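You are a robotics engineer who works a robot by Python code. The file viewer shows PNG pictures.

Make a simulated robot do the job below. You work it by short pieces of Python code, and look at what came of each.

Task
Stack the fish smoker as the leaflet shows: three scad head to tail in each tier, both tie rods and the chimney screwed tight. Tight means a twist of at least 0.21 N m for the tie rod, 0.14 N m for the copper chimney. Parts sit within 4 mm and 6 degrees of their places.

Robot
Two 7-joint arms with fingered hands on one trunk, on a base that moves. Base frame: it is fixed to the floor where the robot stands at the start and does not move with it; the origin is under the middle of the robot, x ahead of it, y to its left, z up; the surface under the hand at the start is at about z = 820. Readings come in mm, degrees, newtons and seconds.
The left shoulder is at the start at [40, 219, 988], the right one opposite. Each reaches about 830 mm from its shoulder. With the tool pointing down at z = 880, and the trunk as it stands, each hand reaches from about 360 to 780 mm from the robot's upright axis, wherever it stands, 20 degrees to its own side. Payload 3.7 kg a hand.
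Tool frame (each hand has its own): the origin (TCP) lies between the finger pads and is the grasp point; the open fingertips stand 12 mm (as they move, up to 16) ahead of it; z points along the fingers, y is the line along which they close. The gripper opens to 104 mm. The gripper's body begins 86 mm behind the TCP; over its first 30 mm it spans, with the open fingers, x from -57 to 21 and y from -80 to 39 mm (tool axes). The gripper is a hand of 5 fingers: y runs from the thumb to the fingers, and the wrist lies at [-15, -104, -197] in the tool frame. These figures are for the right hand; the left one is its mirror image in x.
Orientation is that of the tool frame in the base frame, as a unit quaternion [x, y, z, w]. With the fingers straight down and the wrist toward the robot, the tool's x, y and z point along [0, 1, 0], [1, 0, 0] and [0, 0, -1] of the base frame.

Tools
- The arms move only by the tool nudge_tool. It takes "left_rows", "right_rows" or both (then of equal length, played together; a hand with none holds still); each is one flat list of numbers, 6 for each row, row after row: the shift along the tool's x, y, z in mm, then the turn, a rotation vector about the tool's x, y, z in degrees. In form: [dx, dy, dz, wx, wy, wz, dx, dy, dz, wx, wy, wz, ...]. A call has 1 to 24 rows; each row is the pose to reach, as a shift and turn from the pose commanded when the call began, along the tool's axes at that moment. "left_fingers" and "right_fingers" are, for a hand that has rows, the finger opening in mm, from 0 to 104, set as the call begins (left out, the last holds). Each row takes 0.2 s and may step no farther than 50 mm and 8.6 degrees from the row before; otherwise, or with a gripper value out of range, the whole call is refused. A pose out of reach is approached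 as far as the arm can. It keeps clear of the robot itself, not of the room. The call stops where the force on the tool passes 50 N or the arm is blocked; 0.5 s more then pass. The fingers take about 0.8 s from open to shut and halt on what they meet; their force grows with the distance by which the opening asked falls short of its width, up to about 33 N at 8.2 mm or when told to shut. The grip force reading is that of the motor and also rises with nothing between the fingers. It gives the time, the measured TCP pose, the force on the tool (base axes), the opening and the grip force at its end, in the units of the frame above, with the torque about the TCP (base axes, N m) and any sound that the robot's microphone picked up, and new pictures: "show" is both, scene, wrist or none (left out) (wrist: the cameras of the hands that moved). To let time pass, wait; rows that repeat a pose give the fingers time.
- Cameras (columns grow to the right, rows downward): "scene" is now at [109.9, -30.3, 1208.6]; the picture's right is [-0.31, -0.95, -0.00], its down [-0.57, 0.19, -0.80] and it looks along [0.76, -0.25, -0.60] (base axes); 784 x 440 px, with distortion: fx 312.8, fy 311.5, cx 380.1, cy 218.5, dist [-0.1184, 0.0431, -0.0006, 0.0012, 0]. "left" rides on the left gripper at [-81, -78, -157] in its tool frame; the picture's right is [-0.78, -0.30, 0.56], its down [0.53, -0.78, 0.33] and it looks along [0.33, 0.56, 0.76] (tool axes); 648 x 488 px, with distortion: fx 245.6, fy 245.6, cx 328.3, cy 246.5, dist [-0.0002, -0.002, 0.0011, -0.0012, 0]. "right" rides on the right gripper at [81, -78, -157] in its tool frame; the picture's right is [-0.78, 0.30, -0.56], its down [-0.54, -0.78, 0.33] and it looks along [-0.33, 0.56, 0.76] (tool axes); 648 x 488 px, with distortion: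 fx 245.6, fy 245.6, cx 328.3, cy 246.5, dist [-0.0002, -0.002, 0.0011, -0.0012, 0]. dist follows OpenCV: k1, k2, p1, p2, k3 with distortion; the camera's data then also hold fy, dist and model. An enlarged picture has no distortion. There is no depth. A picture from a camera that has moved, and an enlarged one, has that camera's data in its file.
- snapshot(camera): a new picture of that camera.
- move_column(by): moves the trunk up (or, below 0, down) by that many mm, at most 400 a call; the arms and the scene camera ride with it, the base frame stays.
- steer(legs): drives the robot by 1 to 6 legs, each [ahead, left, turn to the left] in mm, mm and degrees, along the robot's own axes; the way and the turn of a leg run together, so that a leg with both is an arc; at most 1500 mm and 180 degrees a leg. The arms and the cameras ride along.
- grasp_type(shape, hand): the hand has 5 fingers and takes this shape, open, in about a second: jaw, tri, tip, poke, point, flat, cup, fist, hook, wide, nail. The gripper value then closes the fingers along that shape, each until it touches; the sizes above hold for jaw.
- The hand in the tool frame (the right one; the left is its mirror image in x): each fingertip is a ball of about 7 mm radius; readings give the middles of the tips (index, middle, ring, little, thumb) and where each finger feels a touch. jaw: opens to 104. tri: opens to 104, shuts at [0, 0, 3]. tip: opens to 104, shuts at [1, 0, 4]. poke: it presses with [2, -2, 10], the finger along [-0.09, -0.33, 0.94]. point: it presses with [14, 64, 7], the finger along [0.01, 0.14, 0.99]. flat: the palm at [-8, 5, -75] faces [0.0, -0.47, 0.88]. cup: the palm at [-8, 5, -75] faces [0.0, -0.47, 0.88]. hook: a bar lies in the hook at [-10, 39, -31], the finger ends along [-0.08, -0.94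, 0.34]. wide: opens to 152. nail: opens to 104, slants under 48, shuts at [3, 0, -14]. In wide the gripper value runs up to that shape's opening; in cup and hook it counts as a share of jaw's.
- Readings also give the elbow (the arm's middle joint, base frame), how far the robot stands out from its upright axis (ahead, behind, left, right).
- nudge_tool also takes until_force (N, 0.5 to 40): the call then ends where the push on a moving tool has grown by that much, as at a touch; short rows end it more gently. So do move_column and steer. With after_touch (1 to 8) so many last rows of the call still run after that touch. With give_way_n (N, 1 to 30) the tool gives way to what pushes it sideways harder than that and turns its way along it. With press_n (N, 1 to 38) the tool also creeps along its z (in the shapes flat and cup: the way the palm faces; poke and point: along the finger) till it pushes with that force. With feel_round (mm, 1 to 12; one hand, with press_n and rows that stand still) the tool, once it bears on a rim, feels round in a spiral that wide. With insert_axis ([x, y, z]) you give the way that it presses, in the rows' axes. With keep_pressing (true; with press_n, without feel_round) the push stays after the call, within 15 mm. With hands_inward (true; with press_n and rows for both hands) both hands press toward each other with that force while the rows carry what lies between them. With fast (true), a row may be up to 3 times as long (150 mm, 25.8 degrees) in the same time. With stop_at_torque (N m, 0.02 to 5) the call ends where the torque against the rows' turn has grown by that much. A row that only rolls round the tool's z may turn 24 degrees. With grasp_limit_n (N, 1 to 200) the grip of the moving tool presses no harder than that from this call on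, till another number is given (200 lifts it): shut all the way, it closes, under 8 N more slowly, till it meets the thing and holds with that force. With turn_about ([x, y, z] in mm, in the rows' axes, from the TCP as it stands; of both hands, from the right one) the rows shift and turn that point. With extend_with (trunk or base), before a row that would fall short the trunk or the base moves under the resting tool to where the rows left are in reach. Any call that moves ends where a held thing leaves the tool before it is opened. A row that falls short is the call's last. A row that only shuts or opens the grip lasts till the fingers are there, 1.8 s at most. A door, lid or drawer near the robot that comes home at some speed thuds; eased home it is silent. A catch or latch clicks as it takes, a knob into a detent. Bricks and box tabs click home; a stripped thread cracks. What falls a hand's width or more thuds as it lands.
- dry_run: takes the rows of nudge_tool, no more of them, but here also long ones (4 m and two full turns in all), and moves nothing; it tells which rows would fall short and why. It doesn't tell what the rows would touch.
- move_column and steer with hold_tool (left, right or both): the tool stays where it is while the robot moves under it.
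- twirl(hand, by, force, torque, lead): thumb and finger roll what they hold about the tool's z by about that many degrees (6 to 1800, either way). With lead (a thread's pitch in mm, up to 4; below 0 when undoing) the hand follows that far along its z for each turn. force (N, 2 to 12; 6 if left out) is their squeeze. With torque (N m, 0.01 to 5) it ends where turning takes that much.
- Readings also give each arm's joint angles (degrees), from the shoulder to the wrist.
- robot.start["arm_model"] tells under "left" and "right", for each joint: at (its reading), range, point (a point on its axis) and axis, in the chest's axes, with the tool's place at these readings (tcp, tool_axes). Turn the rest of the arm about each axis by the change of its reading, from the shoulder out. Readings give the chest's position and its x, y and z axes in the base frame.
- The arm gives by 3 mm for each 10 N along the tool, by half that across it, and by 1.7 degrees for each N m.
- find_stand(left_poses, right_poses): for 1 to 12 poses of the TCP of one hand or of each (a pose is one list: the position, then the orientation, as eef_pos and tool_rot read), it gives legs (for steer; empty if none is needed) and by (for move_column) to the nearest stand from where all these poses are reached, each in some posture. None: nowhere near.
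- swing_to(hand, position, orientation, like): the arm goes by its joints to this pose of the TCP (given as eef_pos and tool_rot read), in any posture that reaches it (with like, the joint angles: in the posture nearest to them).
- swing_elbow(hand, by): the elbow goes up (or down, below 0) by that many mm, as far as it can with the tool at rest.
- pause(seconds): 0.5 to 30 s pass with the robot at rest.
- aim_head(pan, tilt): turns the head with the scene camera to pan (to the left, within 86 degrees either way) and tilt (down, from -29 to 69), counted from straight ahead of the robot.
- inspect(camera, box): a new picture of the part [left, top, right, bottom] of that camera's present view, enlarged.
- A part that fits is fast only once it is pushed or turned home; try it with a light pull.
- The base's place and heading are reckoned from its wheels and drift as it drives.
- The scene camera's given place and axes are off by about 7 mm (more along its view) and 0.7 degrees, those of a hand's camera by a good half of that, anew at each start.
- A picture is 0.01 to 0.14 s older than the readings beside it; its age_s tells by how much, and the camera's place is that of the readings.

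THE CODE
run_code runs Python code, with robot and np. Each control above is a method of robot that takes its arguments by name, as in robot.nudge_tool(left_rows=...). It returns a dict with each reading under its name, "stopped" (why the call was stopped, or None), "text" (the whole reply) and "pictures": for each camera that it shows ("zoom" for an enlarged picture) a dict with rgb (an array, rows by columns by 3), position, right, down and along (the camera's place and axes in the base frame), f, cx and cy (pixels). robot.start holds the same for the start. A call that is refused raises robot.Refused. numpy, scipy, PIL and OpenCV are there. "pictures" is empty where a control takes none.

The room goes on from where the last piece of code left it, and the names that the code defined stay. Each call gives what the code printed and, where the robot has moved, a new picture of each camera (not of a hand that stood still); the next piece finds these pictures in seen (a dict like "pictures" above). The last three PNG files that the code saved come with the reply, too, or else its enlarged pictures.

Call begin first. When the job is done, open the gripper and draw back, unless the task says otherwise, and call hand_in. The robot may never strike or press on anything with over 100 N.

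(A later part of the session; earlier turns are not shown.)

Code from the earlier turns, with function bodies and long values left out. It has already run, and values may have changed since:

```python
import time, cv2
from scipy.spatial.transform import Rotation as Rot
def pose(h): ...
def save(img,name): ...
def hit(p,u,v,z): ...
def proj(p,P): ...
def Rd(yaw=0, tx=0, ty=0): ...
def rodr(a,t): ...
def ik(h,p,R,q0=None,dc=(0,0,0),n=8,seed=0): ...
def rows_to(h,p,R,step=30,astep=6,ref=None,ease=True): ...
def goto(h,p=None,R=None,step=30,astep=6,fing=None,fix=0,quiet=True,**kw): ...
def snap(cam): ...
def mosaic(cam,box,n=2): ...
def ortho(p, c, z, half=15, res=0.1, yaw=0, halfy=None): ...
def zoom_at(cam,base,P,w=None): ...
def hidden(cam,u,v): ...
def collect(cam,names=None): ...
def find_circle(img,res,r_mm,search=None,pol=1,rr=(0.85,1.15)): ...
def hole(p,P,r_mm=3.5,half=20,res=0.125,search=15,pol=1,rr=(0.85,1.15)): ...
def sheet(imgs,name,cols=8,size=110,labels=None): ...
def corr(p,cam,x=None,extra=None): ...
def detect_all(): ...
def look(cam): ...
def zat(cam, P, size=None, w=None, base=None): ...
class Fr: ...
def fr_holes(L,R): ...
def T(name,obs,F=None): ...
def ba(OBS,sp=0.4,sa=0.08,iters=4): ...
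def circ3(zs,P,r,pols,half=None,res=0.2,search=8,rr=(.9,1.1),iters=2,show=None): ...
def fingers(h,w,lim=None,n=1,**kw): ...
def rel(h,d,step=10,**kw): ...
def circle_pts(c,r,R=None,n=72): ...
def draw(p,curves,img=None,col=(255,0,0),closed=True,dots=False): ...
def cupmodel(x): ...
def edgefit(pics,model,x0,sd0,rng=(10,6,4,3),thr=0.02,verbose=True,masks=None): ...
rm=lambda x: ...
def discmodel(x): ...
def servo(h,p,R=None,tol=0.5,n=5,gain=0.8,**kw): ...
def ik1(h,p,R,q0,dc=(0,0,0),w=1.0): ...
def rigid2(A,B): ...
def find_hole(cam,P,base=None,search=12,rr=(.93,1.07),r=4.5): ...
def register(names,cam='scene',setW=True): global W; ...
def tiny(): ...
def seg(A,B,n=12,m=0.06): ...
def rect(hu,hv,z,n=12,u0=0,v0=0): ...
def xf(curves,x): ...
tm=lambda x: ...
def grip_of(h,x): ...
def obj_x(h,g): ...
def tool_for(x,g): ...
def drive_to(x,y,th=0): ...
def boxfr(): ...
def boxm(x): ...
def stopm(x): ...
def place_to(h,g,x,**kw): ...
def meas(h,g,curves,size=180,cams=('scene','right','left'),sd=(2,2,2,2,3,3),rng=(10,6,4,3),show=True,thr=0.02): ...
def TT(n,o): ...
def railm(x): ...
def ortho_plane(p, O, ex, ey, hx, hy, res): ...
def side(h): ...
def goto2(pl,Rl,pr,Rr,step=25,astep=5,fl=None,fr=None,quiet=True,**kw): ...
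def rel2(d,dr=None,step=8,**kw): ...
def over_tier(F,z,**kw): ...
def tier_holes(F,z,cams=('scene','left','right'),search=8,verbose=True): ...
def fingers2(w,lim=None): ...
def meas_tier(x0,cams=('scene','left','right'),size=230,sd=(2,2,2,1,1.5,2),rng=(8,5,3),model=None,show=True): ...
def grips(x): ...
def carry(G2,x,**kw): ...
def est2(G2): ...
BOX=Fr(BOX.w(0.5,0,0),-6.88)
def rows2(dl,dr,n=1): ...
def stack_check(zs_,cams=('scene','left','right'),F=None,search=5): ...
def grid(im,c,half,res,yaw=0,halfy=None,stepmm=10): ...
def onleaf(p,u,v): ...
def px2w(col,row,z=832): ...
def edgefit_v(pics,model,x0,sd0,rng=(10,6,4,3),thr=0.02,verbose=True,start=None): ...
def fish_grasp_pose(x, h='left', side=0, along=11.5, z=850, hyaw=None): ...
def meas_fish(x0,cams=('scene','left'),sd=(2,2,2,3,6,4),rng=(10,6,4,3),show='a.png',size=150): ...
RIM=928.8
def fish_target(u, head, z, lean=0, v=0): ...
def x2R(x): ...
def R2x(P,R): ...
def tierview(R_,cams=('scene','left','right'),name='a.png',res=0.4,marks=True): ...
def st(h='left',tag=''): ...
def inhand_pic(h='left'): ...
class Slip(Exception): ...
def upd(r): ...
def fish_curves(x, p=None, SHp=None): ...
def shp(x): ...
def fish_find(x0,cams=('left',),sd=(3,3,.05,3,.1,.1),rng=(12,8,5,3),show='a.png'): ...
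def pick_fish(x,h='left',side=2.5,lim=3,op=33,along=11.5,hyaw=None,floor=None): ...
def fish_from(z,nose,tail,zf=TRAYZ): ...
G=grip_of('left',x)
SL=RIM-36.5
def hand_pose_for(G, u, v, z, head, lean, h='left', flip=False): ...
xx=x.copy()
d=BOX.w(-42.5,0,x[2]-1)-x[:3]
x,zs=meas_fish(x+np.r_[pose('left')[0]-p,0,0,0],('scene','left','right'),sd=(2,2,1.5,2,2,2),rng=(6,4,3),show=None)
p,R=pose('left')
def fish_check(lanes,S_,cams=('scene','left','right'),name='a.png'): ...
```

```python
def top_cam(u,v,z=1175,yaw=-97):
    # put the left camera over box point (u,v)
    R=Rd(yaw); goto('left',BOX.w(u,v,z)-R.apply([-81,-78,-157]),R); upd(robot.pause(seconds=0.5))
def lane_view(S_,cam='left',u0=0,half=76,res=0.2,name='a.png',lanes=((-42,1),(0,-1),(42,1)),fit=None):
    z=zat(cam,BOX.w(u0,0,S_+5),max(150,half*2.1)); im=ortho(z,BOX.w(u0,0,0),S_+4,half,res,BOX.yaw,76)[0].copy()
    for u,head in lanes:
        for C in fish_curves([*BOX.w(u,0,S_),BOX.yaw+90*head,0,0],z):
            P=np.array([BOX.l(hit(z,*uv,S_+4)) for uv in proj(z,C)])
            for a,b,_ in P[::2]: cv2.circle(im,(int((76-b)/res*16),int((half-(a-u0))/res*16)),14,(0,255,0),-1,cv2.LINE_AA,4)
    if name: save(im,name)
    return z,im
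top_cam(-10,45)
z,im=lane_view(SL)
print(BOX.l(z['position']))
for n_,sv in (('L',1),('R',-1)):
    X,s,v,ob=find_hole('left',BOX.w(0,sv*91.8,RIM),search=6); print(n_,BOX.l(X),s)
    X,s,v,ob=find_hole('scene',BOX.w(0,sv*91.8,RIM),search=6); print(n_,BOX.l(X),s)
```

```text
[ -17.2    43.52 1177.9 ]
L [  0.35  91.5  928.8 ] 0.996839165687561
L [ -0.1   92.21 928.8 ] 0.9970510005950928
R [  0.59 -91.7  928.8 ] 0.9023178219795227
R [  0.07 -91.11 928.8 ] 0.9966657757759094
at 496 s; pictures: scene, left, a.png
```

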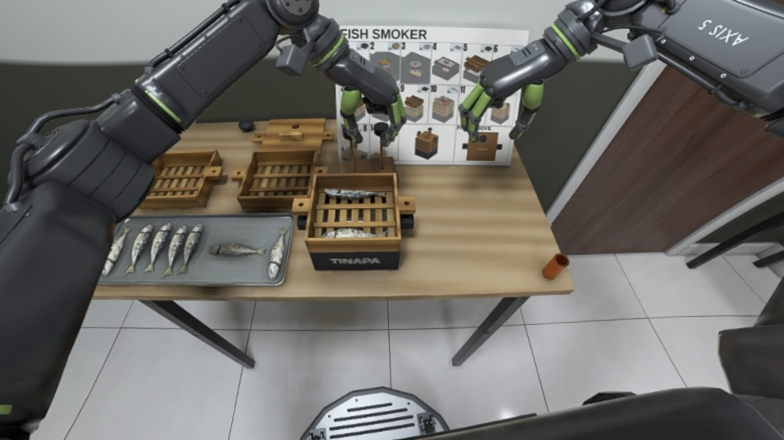

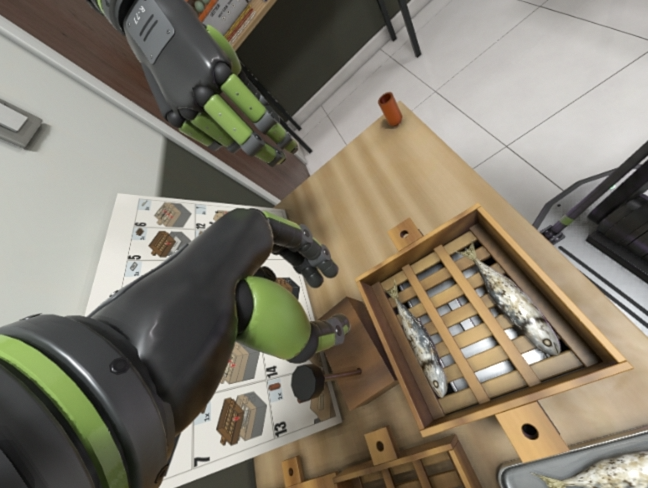

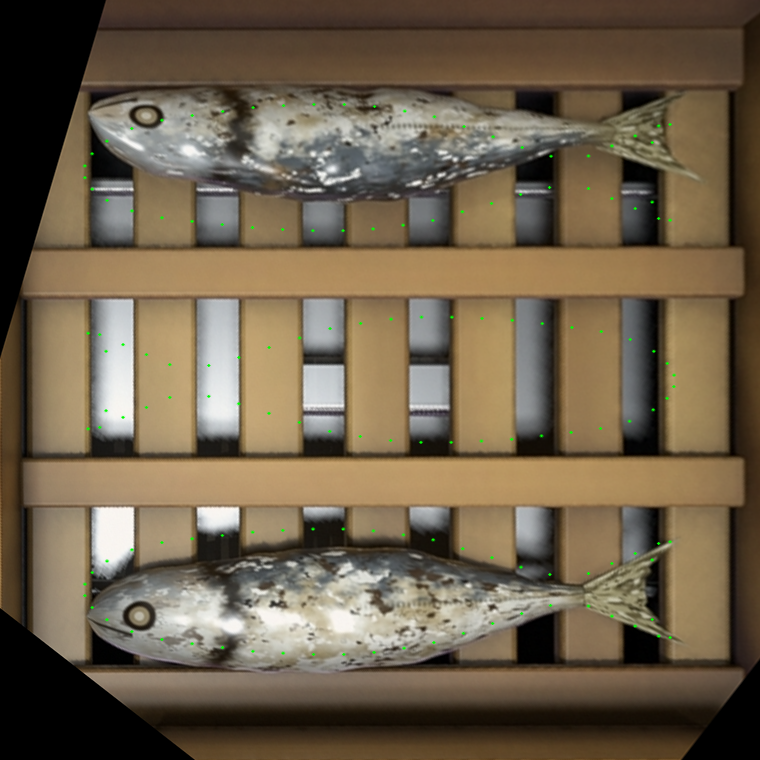

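```python
def push_R(lean=0): return Rot.from_euler('z',BOX.yaw,degrees=True)*Rot.from_euler('y',lean,degrees=True)*Rd(-90)
def push_p(u,v,zb,lean=0): return BOX.w(u,v,zb)-push_R(lean).apply([0,0,3])
goto('left',push_p(15,12,RIM+50),push_R())
upd(robot.grasp_type(shape='tip',hand='left')); fingers('left',30)
goto('left',push_p(22,12,SL+30),push_R(),step=10,until_force=2)
servo('left',push_p(23,12,SL+16),push_R(),tol=1,n=3,until_force=2)
r=rel('left',[0,0,-8],step=1.5,until_force=1.8); st('left','down'); print(BOX.l(pose('left')[0]))
def pv(name='a.png',u=45,size=110,S_=None):
    S_=S_ or SL; zs=[zat(c,BOX.w(u,0,S_+12),size*(1 if c=='scene' else 1.25)) for c in ('right','scene')]
    save(np.hstack([cv2.resize(z['rgb'],None,fx=380/z['rgb'].shape[0],fy=380/z['rgb'].shape[0],interpolation=cv2.INTER_AREA) for z in zs]),name)
pv()
```

```text
left w 28.2 gf 0.0 F [-0.5, 0.2, 0.5] p [423.2, -210.4, 983.3] tips [[0.2, 21.2, 4.0], [9.3, -4.7, -47.4], [24.3, -7.3, -55.5], [35.9, -7.2, -61.8], [-0.3, -23.1, 2.9]] [] None
left servo n=2 err [-0.47 -1.    0.2 ] ang 0.11
STOP stopped in row 5 (left hand): the force on the tool changed by as much as was asked; the commanded pose now lies on the row's line, as far along as the tool got
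down t=507.4 p [432.6, -210.1, 908.6] w 31.7 gf 0.2 F [0.7, -0.2, -0.5] tips [[0.2, 21.2, 4.0], [9.3, -4.7, -47.4], [-0.4, -23.1, 4.1]] touch None stopped in row 5 (left hand): the force on the tool changed by as much as was asked; the commanded pose now lies on the row's line, as far along as the tool got
[ 22.88  12.39 908.6 ]
at 507 s; pictures: scene, left, a.png
```

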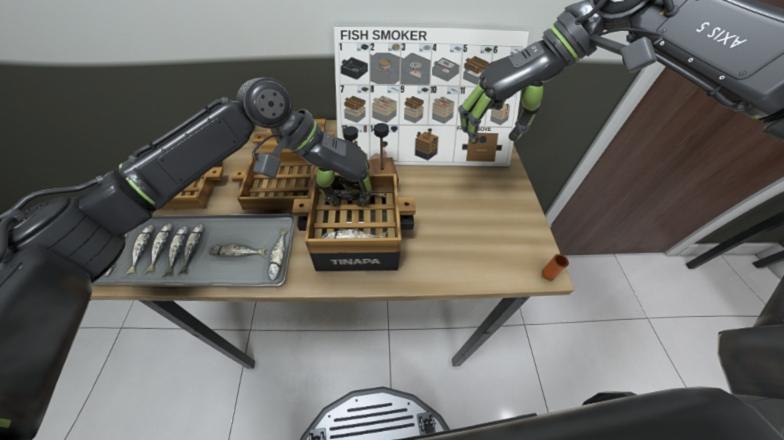

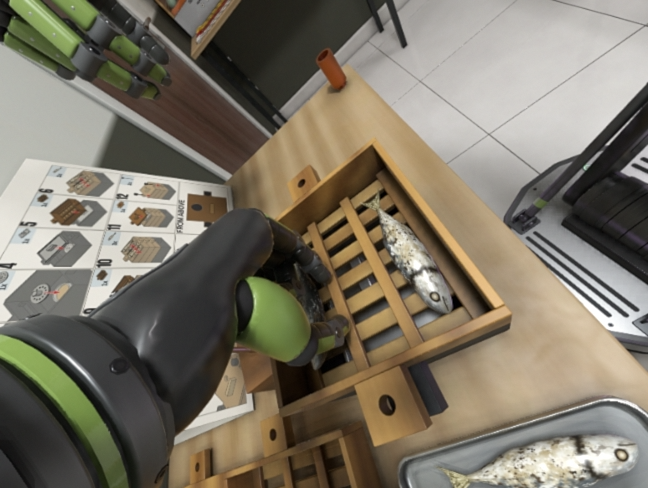

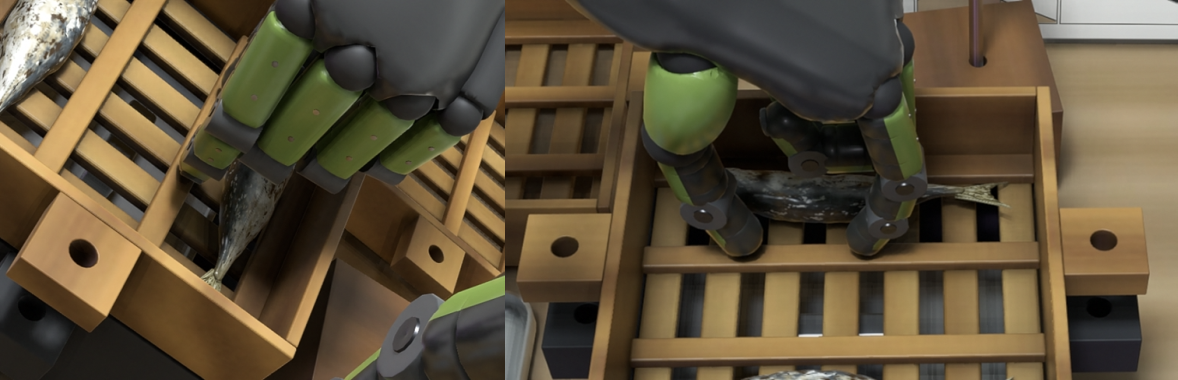

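```python
ims=[]
def shot(u=45,size=80):
    z=zat('scene',BOX.w(u,0,SL+12),size); return cv2.resize(z['rgb'][60:380,140:660],None,fx=.8,fy=.8,interpolation=cv2.INTER_AREA)
for du in (8,4,4):
    r=rel('left',BOX.R.apply([du,0,0]),step=1.5,until_force=2); st(); print(BOX.l(pose('left')[0])); ims.append(shot())
    if r['stopped']: break
save(np.hstack(ims),'b.png'); pv()
```

```text
t=509.1 p [440.5, -210.6, 908.8] w 31.8 gf 0.1 F [-1.0, -0.3, -0.6] tips [[0.2, 21.2, 4.0], [9.3, -4.7, -47.4], [-0.4, -23.1, 4.1]] touch None 
[ 30.79  12.84 908.8 ]
STOP stopped in row 5 (left hand): the force on the tool changed by as much as was asked; the commanded pose now lies on the row's line, as far along as the tool got
 t=510.6 p [442.8, -212.1, 909.2] w 27.3 gf 0.0 F [-1.8, 0.5, 1.3] tips [[-0.4, 22.1, 4.6], [9.3, -4.7, -47.4], [0.2, -22.5, 3.4]] touch [[5.5, 20.6, 6.0], None, [6.0, -21.2, 4.4]] stopped in row 5 (left hand): the force on the tool changed by as much as was asked; the commanded pose now lies on the row's line, as far along as the tool got
[ 33.25  11.63 909.2 ]
at 511 s; pictures: scene, left, b.png, a.png
```

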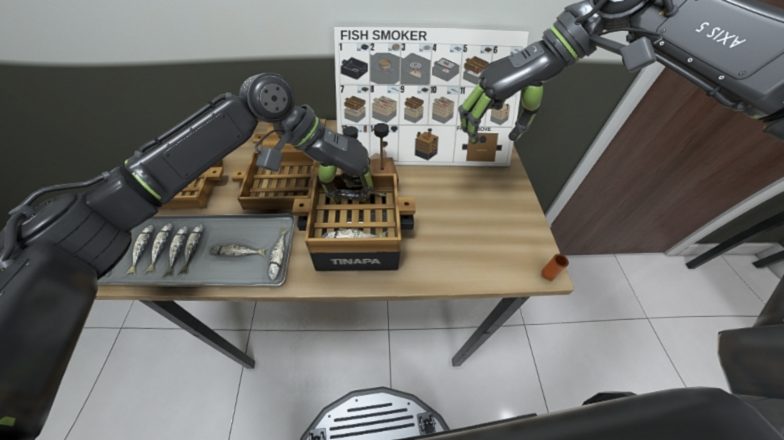

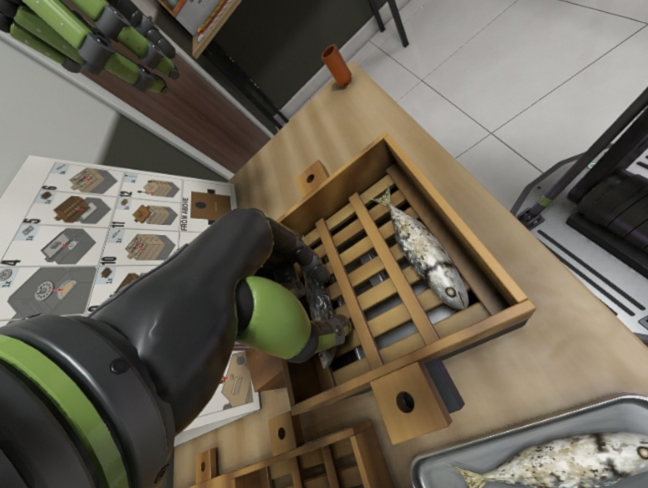

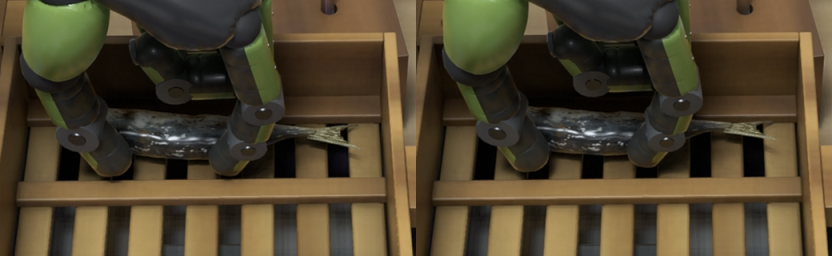

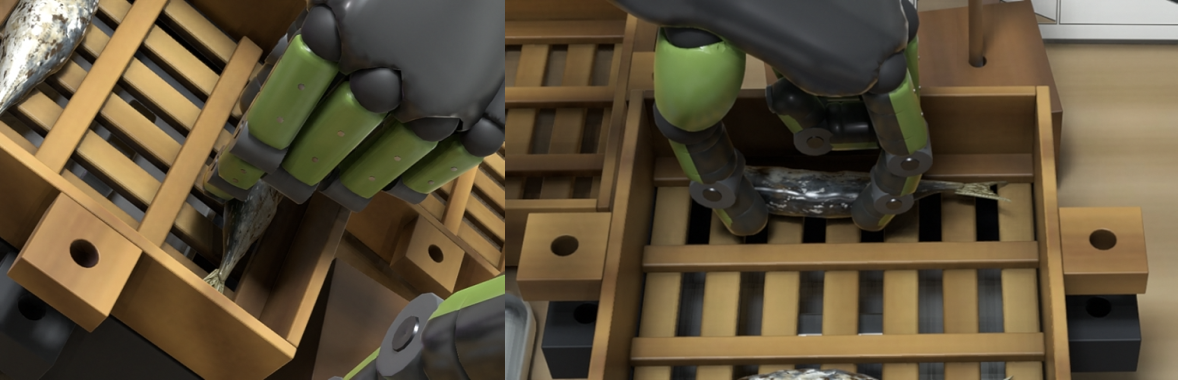

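```python
ims=[]; prev=np.array([33.2,905.4]); 
def arc_pt(a,Rr): return np.array([57.5-Rr*np.cos(np.radians(a)),895.6+Rr*np.sin(np.radians(a))])
for a,Rr in ((32,26.3),(43,26.0),(54,25.5)):
    t=arc_pt(a,Rr); p=pose('left')[0]; l=BOX.l(p); d=np.array([t[0]-l[0],0,t[1]+3.8-l[2]])
    r=rel('left',BOX.R.apply(d),step=1.5,until_force=3); st(); print(BOX.l(pose('left')[0])); ims.append(shot())
    if r['stopped']: break
save(np.hstack(ims),'b.png'); pv()
```

```text
t=512.1 p [444.6, -211.8, 911.6] w 31.3 gf 0.0 F [0.1, -0.4, 0.3] tips [[-0.4, 22.1, 4.6], [9.3, -4.7, -47.4], [0.1, -21.7, 2.5]] touch None 
[ 35.    12.14 911.6 ]
 t=513.8 p [447.9, -210.8, 918.2] w 31.3 gf 0.0 F [-0.5, 0.6, 0.8] tips [[-0.4, 22.1, 4.6], [9.3, -4.7, -47.4], [0.1, -21.7, 2.5]] touch None 
[ 38.16  13.53 918.2 ]
 t=515.4 p [452.0, -212.9, 920.9] w 31.7 gf 0.1 F [-1.0, -0.7, 0.6] tips [[-0.4, 22.1, 4.6], [9.3, -4.7, -47.4], [0.1, -21.7, 2.5]] touch [None, None, [5.3, -25.2, 11.0]] 
[ 42.48  11.93 920.9 ]
at 515 s; pictures: scene, left, b.png, a.png
```

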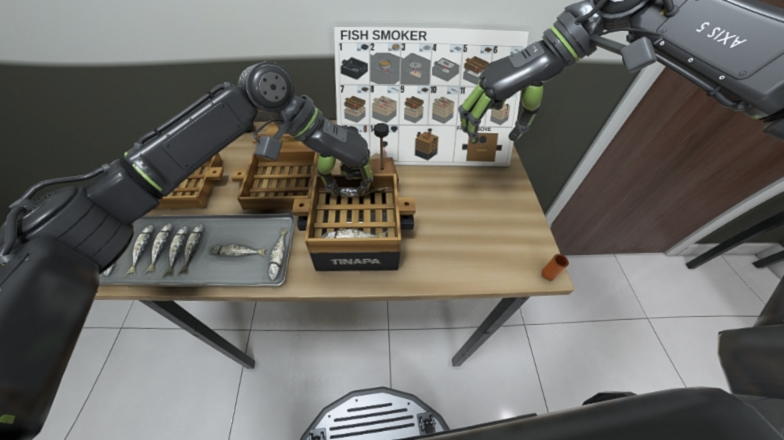

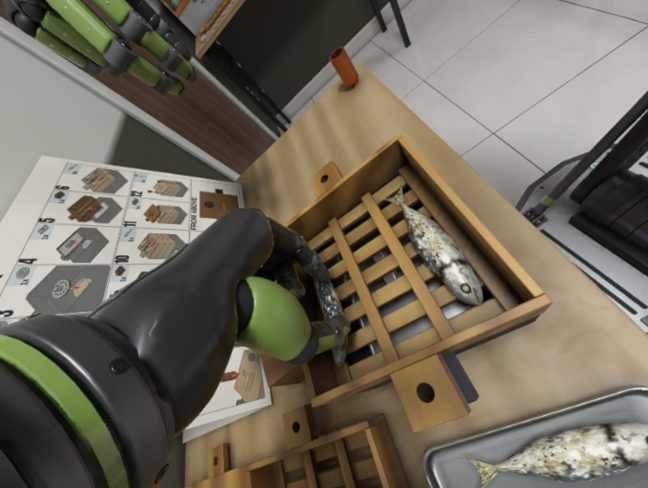

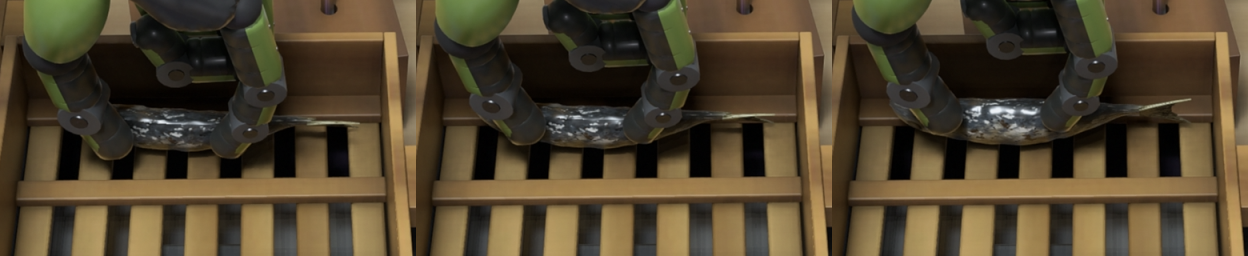

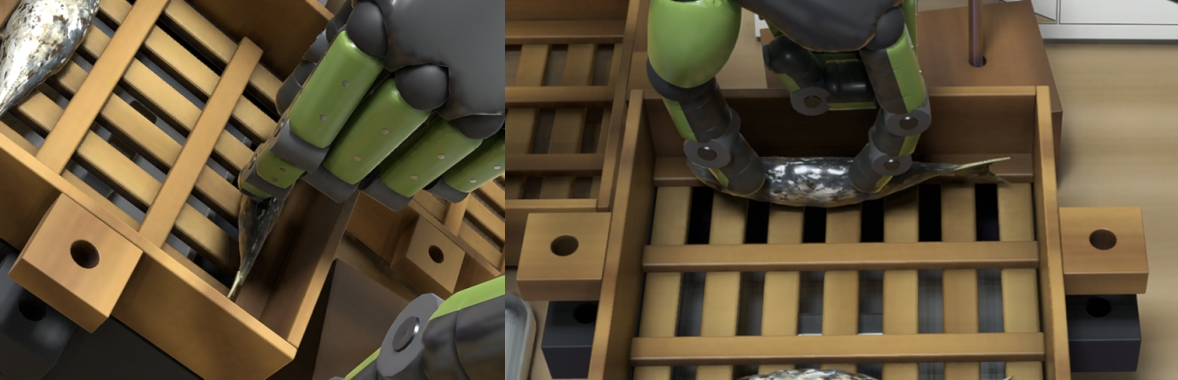

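```python
ims=[]
for d in ((3.5,0,0),(3.5,0,0),(3,0,0)):
    r=rel('left',BOX.R.apply(d),step=1.5,until_force=2.5); st(); print(BOX.l(pose('left')[0])); ims.append(shot())
    if r['stopped']: break
save(np.hstack(ims),'b.png'); pv()
```

```text
STOP stopped in row 4 (left hand): the force on the tool changed by as much as was asked; the commanded pose now lies on the row's line, as far along as the tool got
 t=516.6 p [452.3, -210.8, 920.8] w 28.4 gf 0.0 F [-0.3, 0.4, -0.1] tips [[0.3, 21.5, 5.3], [9.3, -4.7, -47.4], [0.1, -21.7, 2.5]] touch [[4.7, 23.0, 12.4], None, [5.1, -24.4, 11.3]] stopped in row 4 (left hand): the force on the tool changed by as much as was asked; the commanded pose now lies on the row's line, as far along as the tool got
[ 42.53  14.06 920.8 ]
at 517 s; pictures: scene, left, b.png, a.png
```

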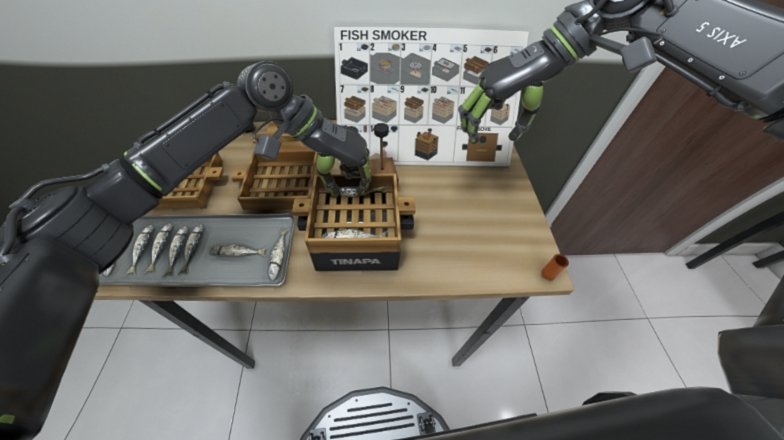

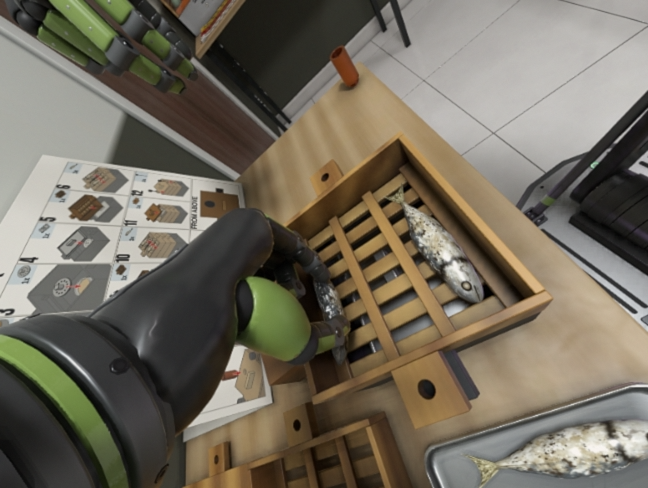

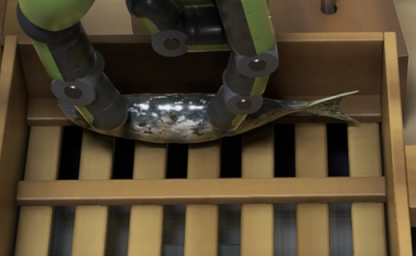

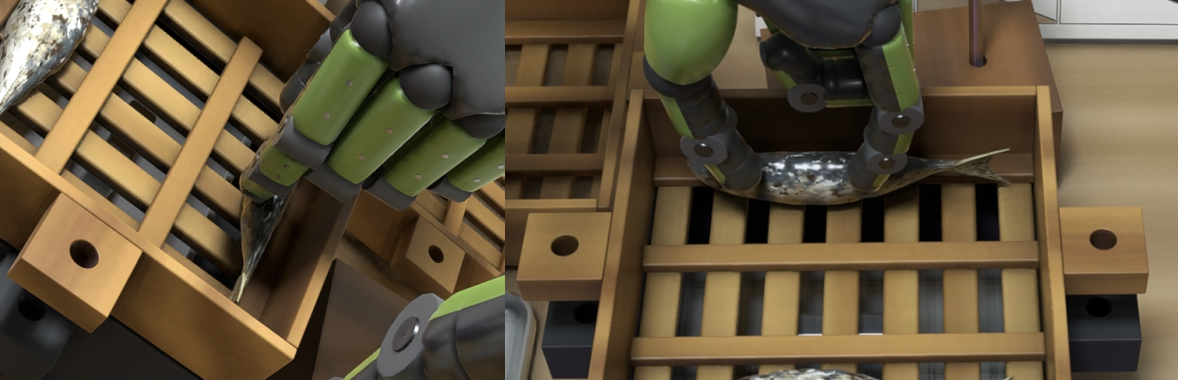

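```python
ims=[]
for d in ((3.5,0,2.5),(3.5,0,1.5),(3,0,0.5)):
    r=rel('left',BOX.R.apply(d),step=1.5,until_force=2.5); st(); print(BOX.l(pose('left')[0])); ims.append(shot())
    if r['stopped']: break
save(np.hstack(ims),'b.png'); pv()
```

```text
t=517.9 p [455.4, -212.2, 923.1] w 31.4 gf 0.1 F [-0.4, -0.1, 2.5] tips [[-0.5, 21.9, 4.5], [9.3, -4.7, -47.4], [1.3, -22.8, 3.0]] touch [None, None, [6.2, -25.2, 11.6]] 
[ 45.77  13.04 923.1 ]
 t=519.3 p [459.0, -213.1, 923.4] w 30.9 gf 0.0 F [0.3, -0.9, -0.3] tips [[-0.5, 21.9, 4.5], [9.3, -4.7, -47.4], [0.1, -22.4, 2.8]] touch None 
[ 49.45  12.57 923.4 ]
 t=520.4 p [460.7, -212.0, 925.2] w 30.9 gf 0.0 F [0.4, 0.4, 0.4] tips [[-0.5, 21.9, 4.5], [9.3, -4.7, -47.4], [0.2, -21.9, 3.2]] touch [None, None, [4.5, -23.5, 12.4]] 
[ 51.01  13.87 925.2 ]
at 520 s; pictures: scene, left, b.png, a.png
```

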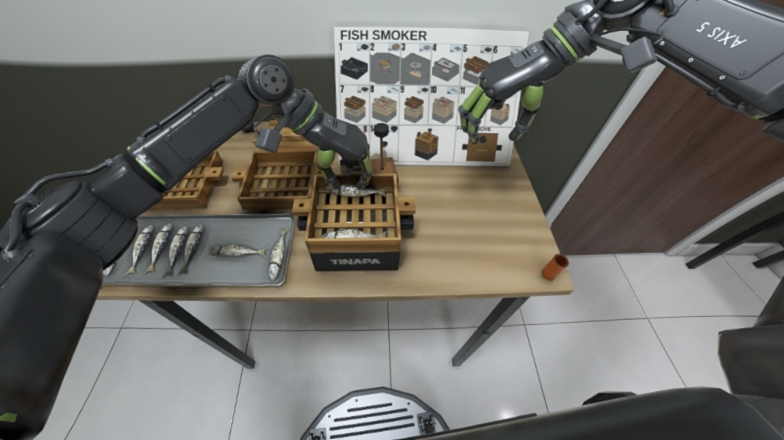

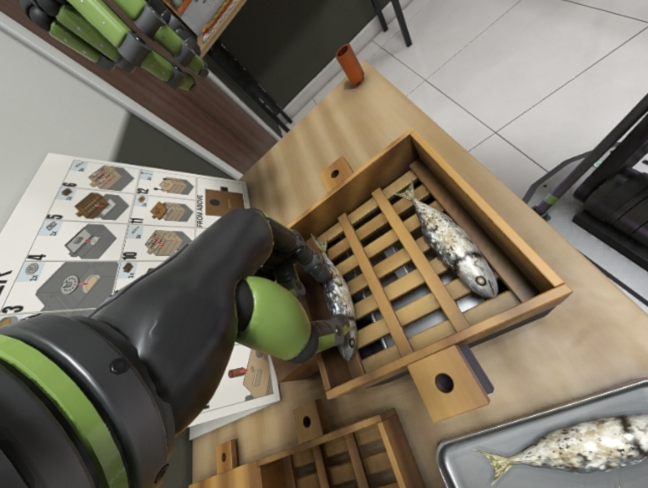

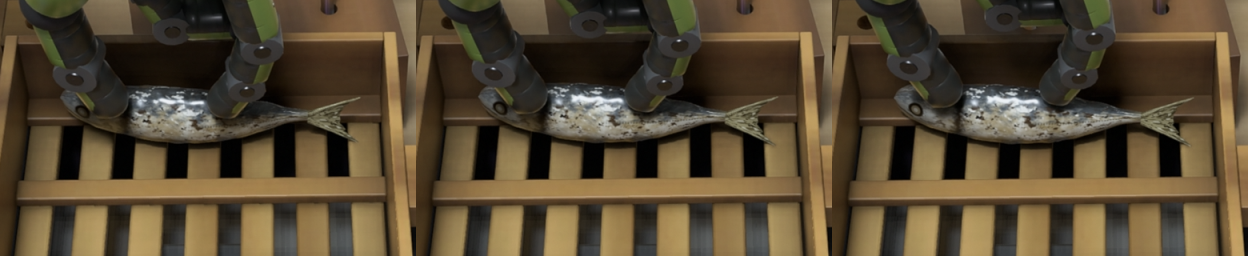

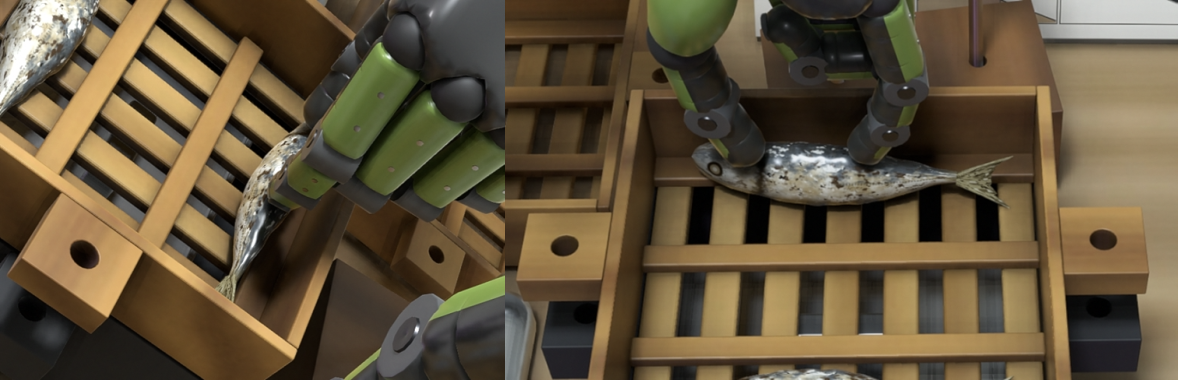

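```python
ims=[]
for d in ((4,0,-0.5),(2,0,-3),(0,0,-3)):
    r=rel('left',BOX.R.apply(d),step=1.5,until_force=2.5); st(); print(BOX.l(pose('left')[0])); ims.append(shot())
    if r['stopped']: break
save(np.hstack(ims),'b.png'); pv()
```

```text
t=521.7 p [465.2, -213.3, 924.2] w 31.8 gf 0.1 F [0.5, -0.5, 1.0] tips [[-0.5, 21.9, 4.5], [9.3, -4.7, -47.4], [-0.4, -23.8, 2.6]] touch None 
[ 55.63  13.12 924.2 ]
 t=523.1 p [468.8, -214.7, 921.3] w 31.8 gf 0.1 F [0.5, 0.2, 0.7] tips [[-0.5, 21.9, 4.5], [9.3, -4.7, -47.4], [-0.4, -23.8, 2.6]] touch None 
[ 59.37  12.16 921.3 ]
 t=524.4 p [468.5, -214.5, 917.6] w 31.8 gf 0.0 F [0.3, -0.3, 0.0] tips [[-0.5, 21.9, 4.5], [9.3, -4.7, -47.4], [-0.4, -23.8, 2.6]] touch None 
[ 59.05  12.32 917.6 ]
at 524 s; pictures: scene, left, b.png, a.png
```

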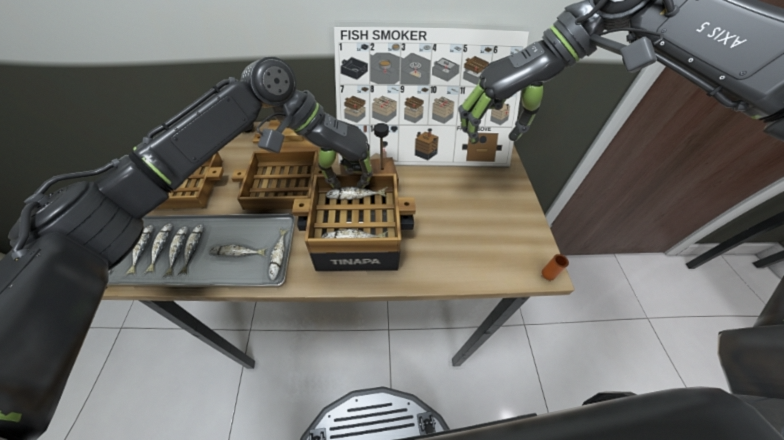

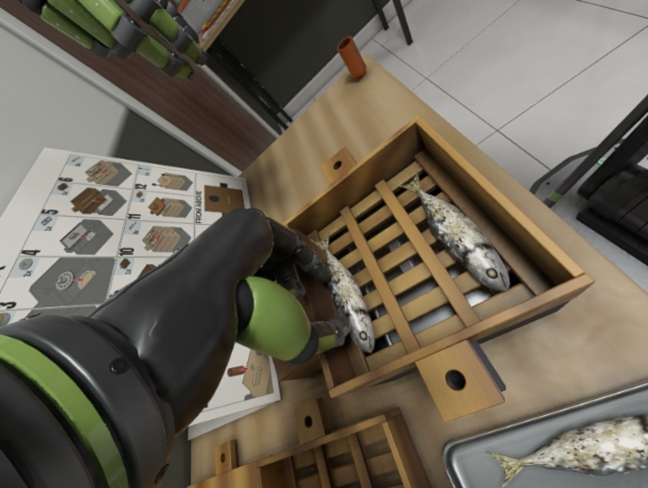

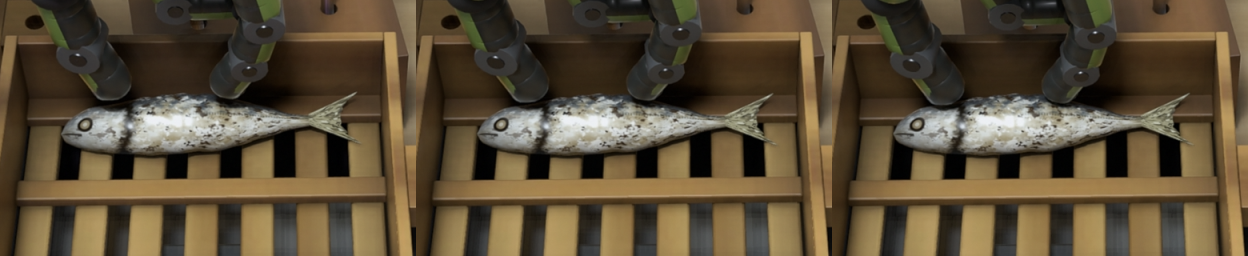

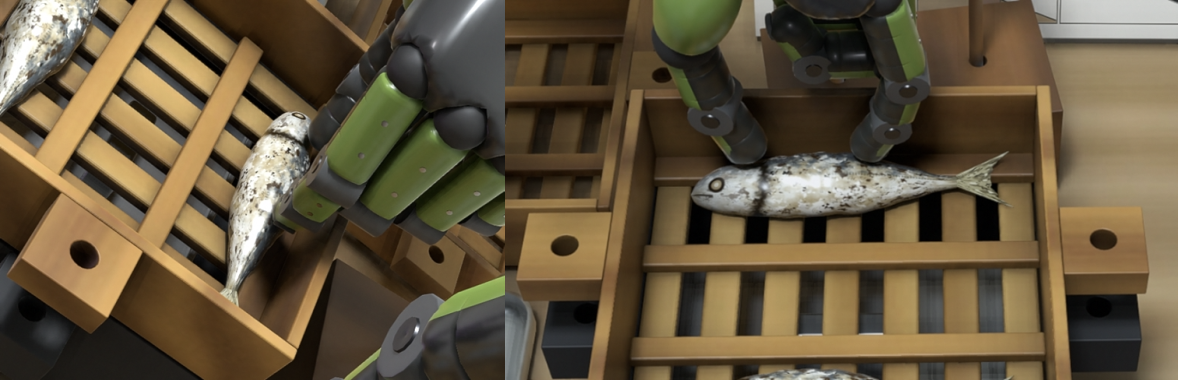

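```python
ims=[]
def to_box(u,v,z,h='left',step=1.5,uf=2.5):
    r=goto(h,BOX.w(u,v,z),None,step=step,until_force=uf); st(h); print('   box',BOX.l(pose(h)[0])); return r
for t in ((61.5,12,914),(61,12,909),(58,12,908.5)):
    r=to_box(*t); ims.append(shot())
    if r['stopped']: break
save(np.hstack(ims),'b.png'); pv()
```

```text
t=525.6 p [470.3, -214.1, 915.1] w 31.8 gf 0.1 F [0.9, -0.2, -0.6] tips [[-0.5, 21.9, 4.5], [9.3, -4.7, -47.4], [-0.4, -23.8, 2.6]] touch None 
   box [ 60.79  12.94 915.1 ]
 t=527.4 p [469.4, -216.3, 908.9] w 31.8 gf 0.0 F [0.5, -0.7, 0.5] tips [[-0.5, 21.9, 4.5], [9.3, -4.7, -47.4], [-0.4, -23.8, 2.6]] touch None 
   box [ 60.16  10.64 908.9 ]
 t=528.2 p [467.5, -212.4, 908.0] w 31.9 gf 0.0 F [0.8, 0.1, 0.0] tips [[-0.5, 21.9, 4.5], [9.3, -4.7, -47.4], [-0.4, -23.8, 2.6]] touch None 
   box [ 57.81  14.29 908.  ]
at 528 s; pictures: scene, left, b.png, a.png
```

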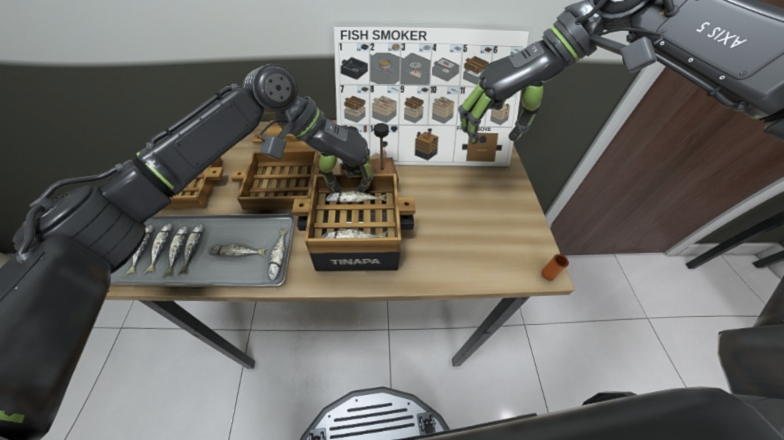

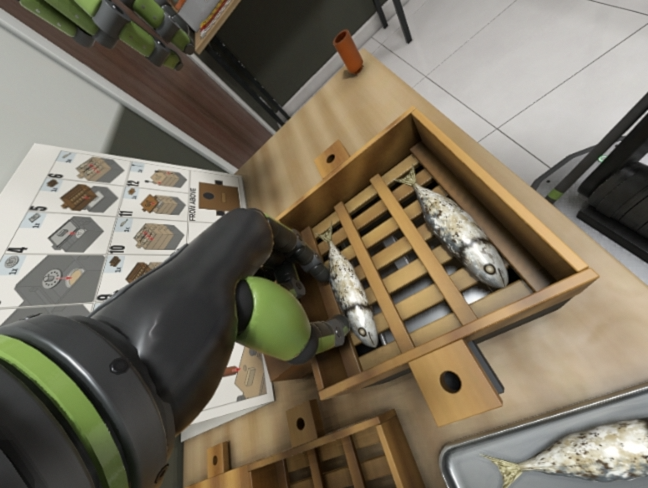

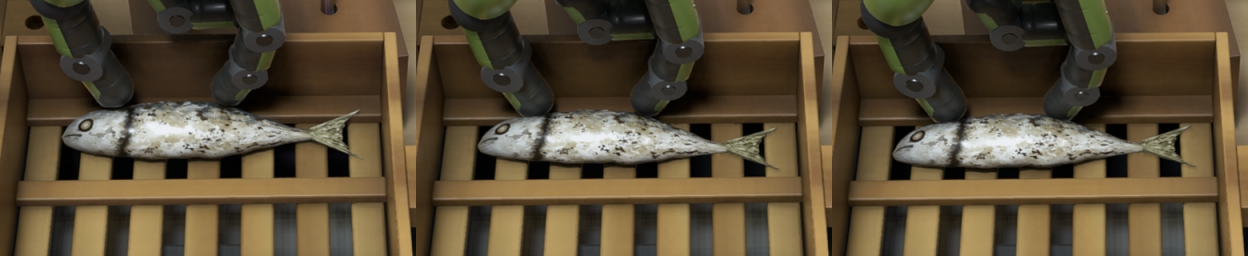

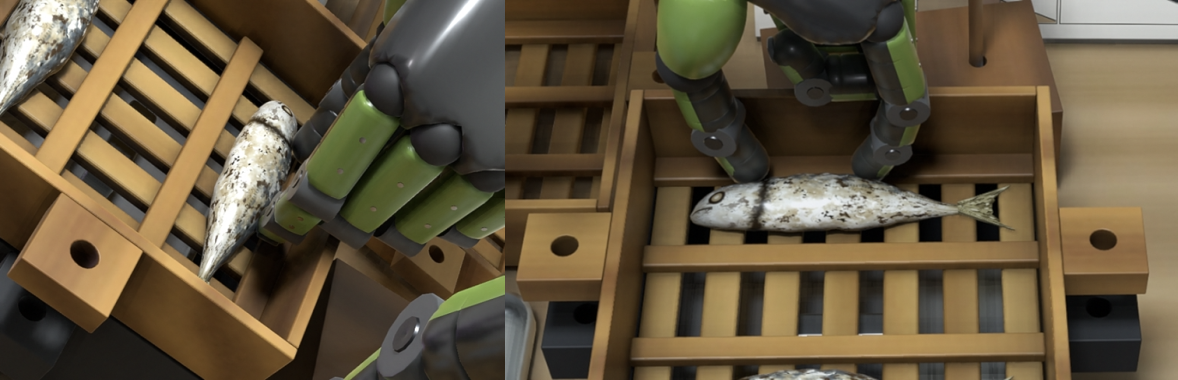

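```python
goto('left',BOX.w(60,13,915),None,step=3); goto('left',BOX.w(58,13,RIM+25),None,step=10)
goto('left',BOX.w(-60,15,RIM+25),push_R(),step=20,fing=46)
servo('left',BOX.w(-60.5,15,921),push_R(),tol=0.8,n=3,until_force=2.5)
r=rel('left',[0,0,-12.5],step=1.5,until_force=2.5); st(); print(BOX.l(pose('left')[0]))
if not r['stopped']:
    r=rel('left',BOX.R.apply([-56.8-BOX.l(pose('left')[0])[0],0,0]),step=1.2,until_force=2.5); st(); print(BOX.l(pose('left')[0]))
r=rel('left',BOX.R.apply([-1.5,0,10]),step=3); rel('left',[0,0,40],step=12)
top_cam(-5,45)
z,im=lane_view(SL,lanes=((-42,1),(42,1)))
```

```text
left servo n=2 err [ 0.57  0.12 -1.5 ] ang 0.16
STOP stopped in row 11 (left hand): the force on the tool changed by as much as was asked; the commanded pose now lies on the row's line, as far along as the tool got
 t=538.8 p [350.0, -197.7, 908.7] w 46.9 gf 0.2 F [0.3, 0.6, -0.5] tips [[0.1, 30.4, 4.5], [9.3, -4.7, -47.4], [0.5, -30.6, 3.1]] touch [[-9.2, 38.6, -19.1], None, None] stopped in row 11 (left hand): the force on the tool changed by as much as was asked; the commanded pose now lies on the row's line, as far along as the tool got
[-60.61  14.81 908.7 ]
at 544 s; pictures: scene, left, a.png
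```

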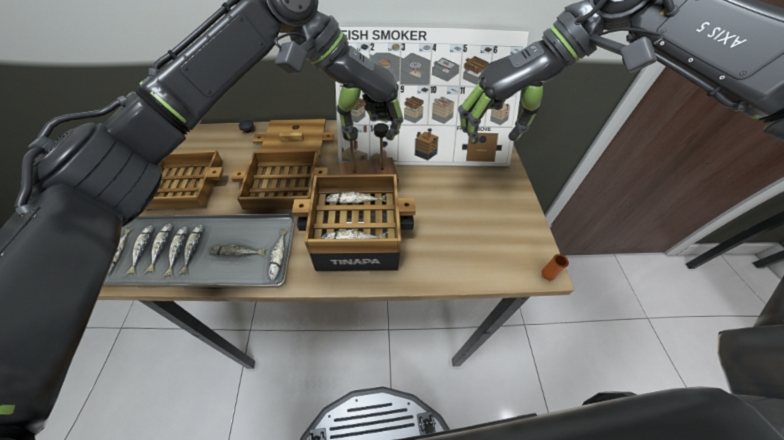

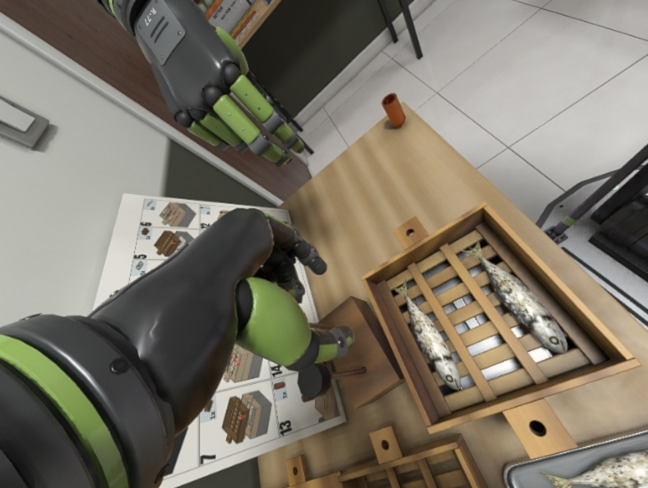

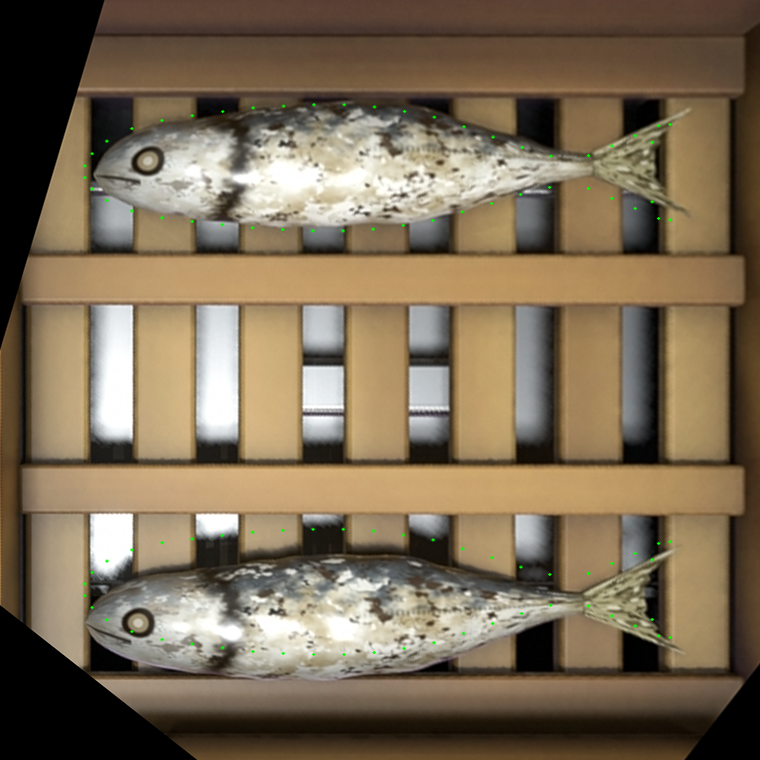

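```python
def tier_now(z,cams=('scene',),verbose=True):
    P={}
    for n_,sv in (('L',1),('R',-1)):
        Xs=[]
        for c in cams:
            X,s,v,ob=find_hole(c,BOX.w(0,sv*91.8,z),search=6)
            if s>.8: Xs.append(X)
        P[n_]=np.mean(Xs,0) if Xs else None
    if verbose: print('tier holes',[None if P[k] is None else BOX.l(P[k])[:2] for k in P])
    return fr_holes(P['L'],P['R']) if all(v is not None for v in P.values()) else None
TF=tier_now(RIM)
def nudge_fish(u_start,u_end,v,S_,lean,op=46,zb=11.5):
    R=push_R(lean)
    goto('left',push_p(u_start+np.tan(np.radians(lean))*45,v,S_+zb+45,lean),R,step=20,fing=op)
    servo('left',push_p(u_start+np.tan(np.radians(lean))*10,v,S_+zb+10,lean),R,tol=0.8,n=3,until_force=2.5)
    r=goto('left',push_p(u_start,v,S_+zb,lean),None,step=1.5,until_force=2.5); st(); print(BOX.l(pose('left')[0]+R.apply([0,0,3])))
    l=BOX.l(pose('left')[0]+R.apply([0,0,3]))
    r=rel('left',BOX.R.apply([u_end-l[0],0,0]),step=1.2,until_force=2.5); st(); print(BOX.l(pose('left')[0]+R.apply([0,0,3])))
    sg=np.sign(u_start-u_end)
    rel('left',BOX.R.apply([sg*1.0,0,10]),step=3); rel('left',BOX.R.apply([np.tan(np.radians(lean))*40,0,40]),step=12)
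nudge_fish(-62.5,-57.5,15,SL,11)
top_cam(-5,45)
z,im=lane_view(SL,lanes=((-42,1),(42,1)),res=0.25); TF=tier_now(RIM)
```

```text
tier holes [array([-0.64, 92.26]), array([ -1.25, -91.19])]
left servo n=2 err [-0.24  0.48  0.26] ang 0.26
STOP stopped in row 9 (left hand): the force on the tool changed by as much as was asked; the commanded pose now lies on the row's line, as far along as the tool got
 t=552.1 p [349.4, -197.6, 907.9] w 47.1 gf 0.0 F [-0.2, -0.1, 0.9] tips [[0.1, 30.4, 4.5], [9.3, -4.7, -47.4], [0.5, -30.6, 3.1]] touch None stopped in row 9 (left hand): the force on the tool changed by as much as was asked; the commanded pose now lies on the row's line, as far along as the tool got
[-61.79  14.83 904.96]
 t=553.5 p [353.7, -199.1, 907.7] w 47.1 gf 0.0 F [0.8, -1.0, -0.8] tips [[0.1, 30.4, 4.5], [9.3, -4.7, -47.4], [0.5, -30.6, 3.1]] touch None 
[-57.34  13.86 904.76]
tier holes [array([-0.64, 92.22]), array([ -1.39, -91.05])]
at 559 s; pictures: scene, a.png
```

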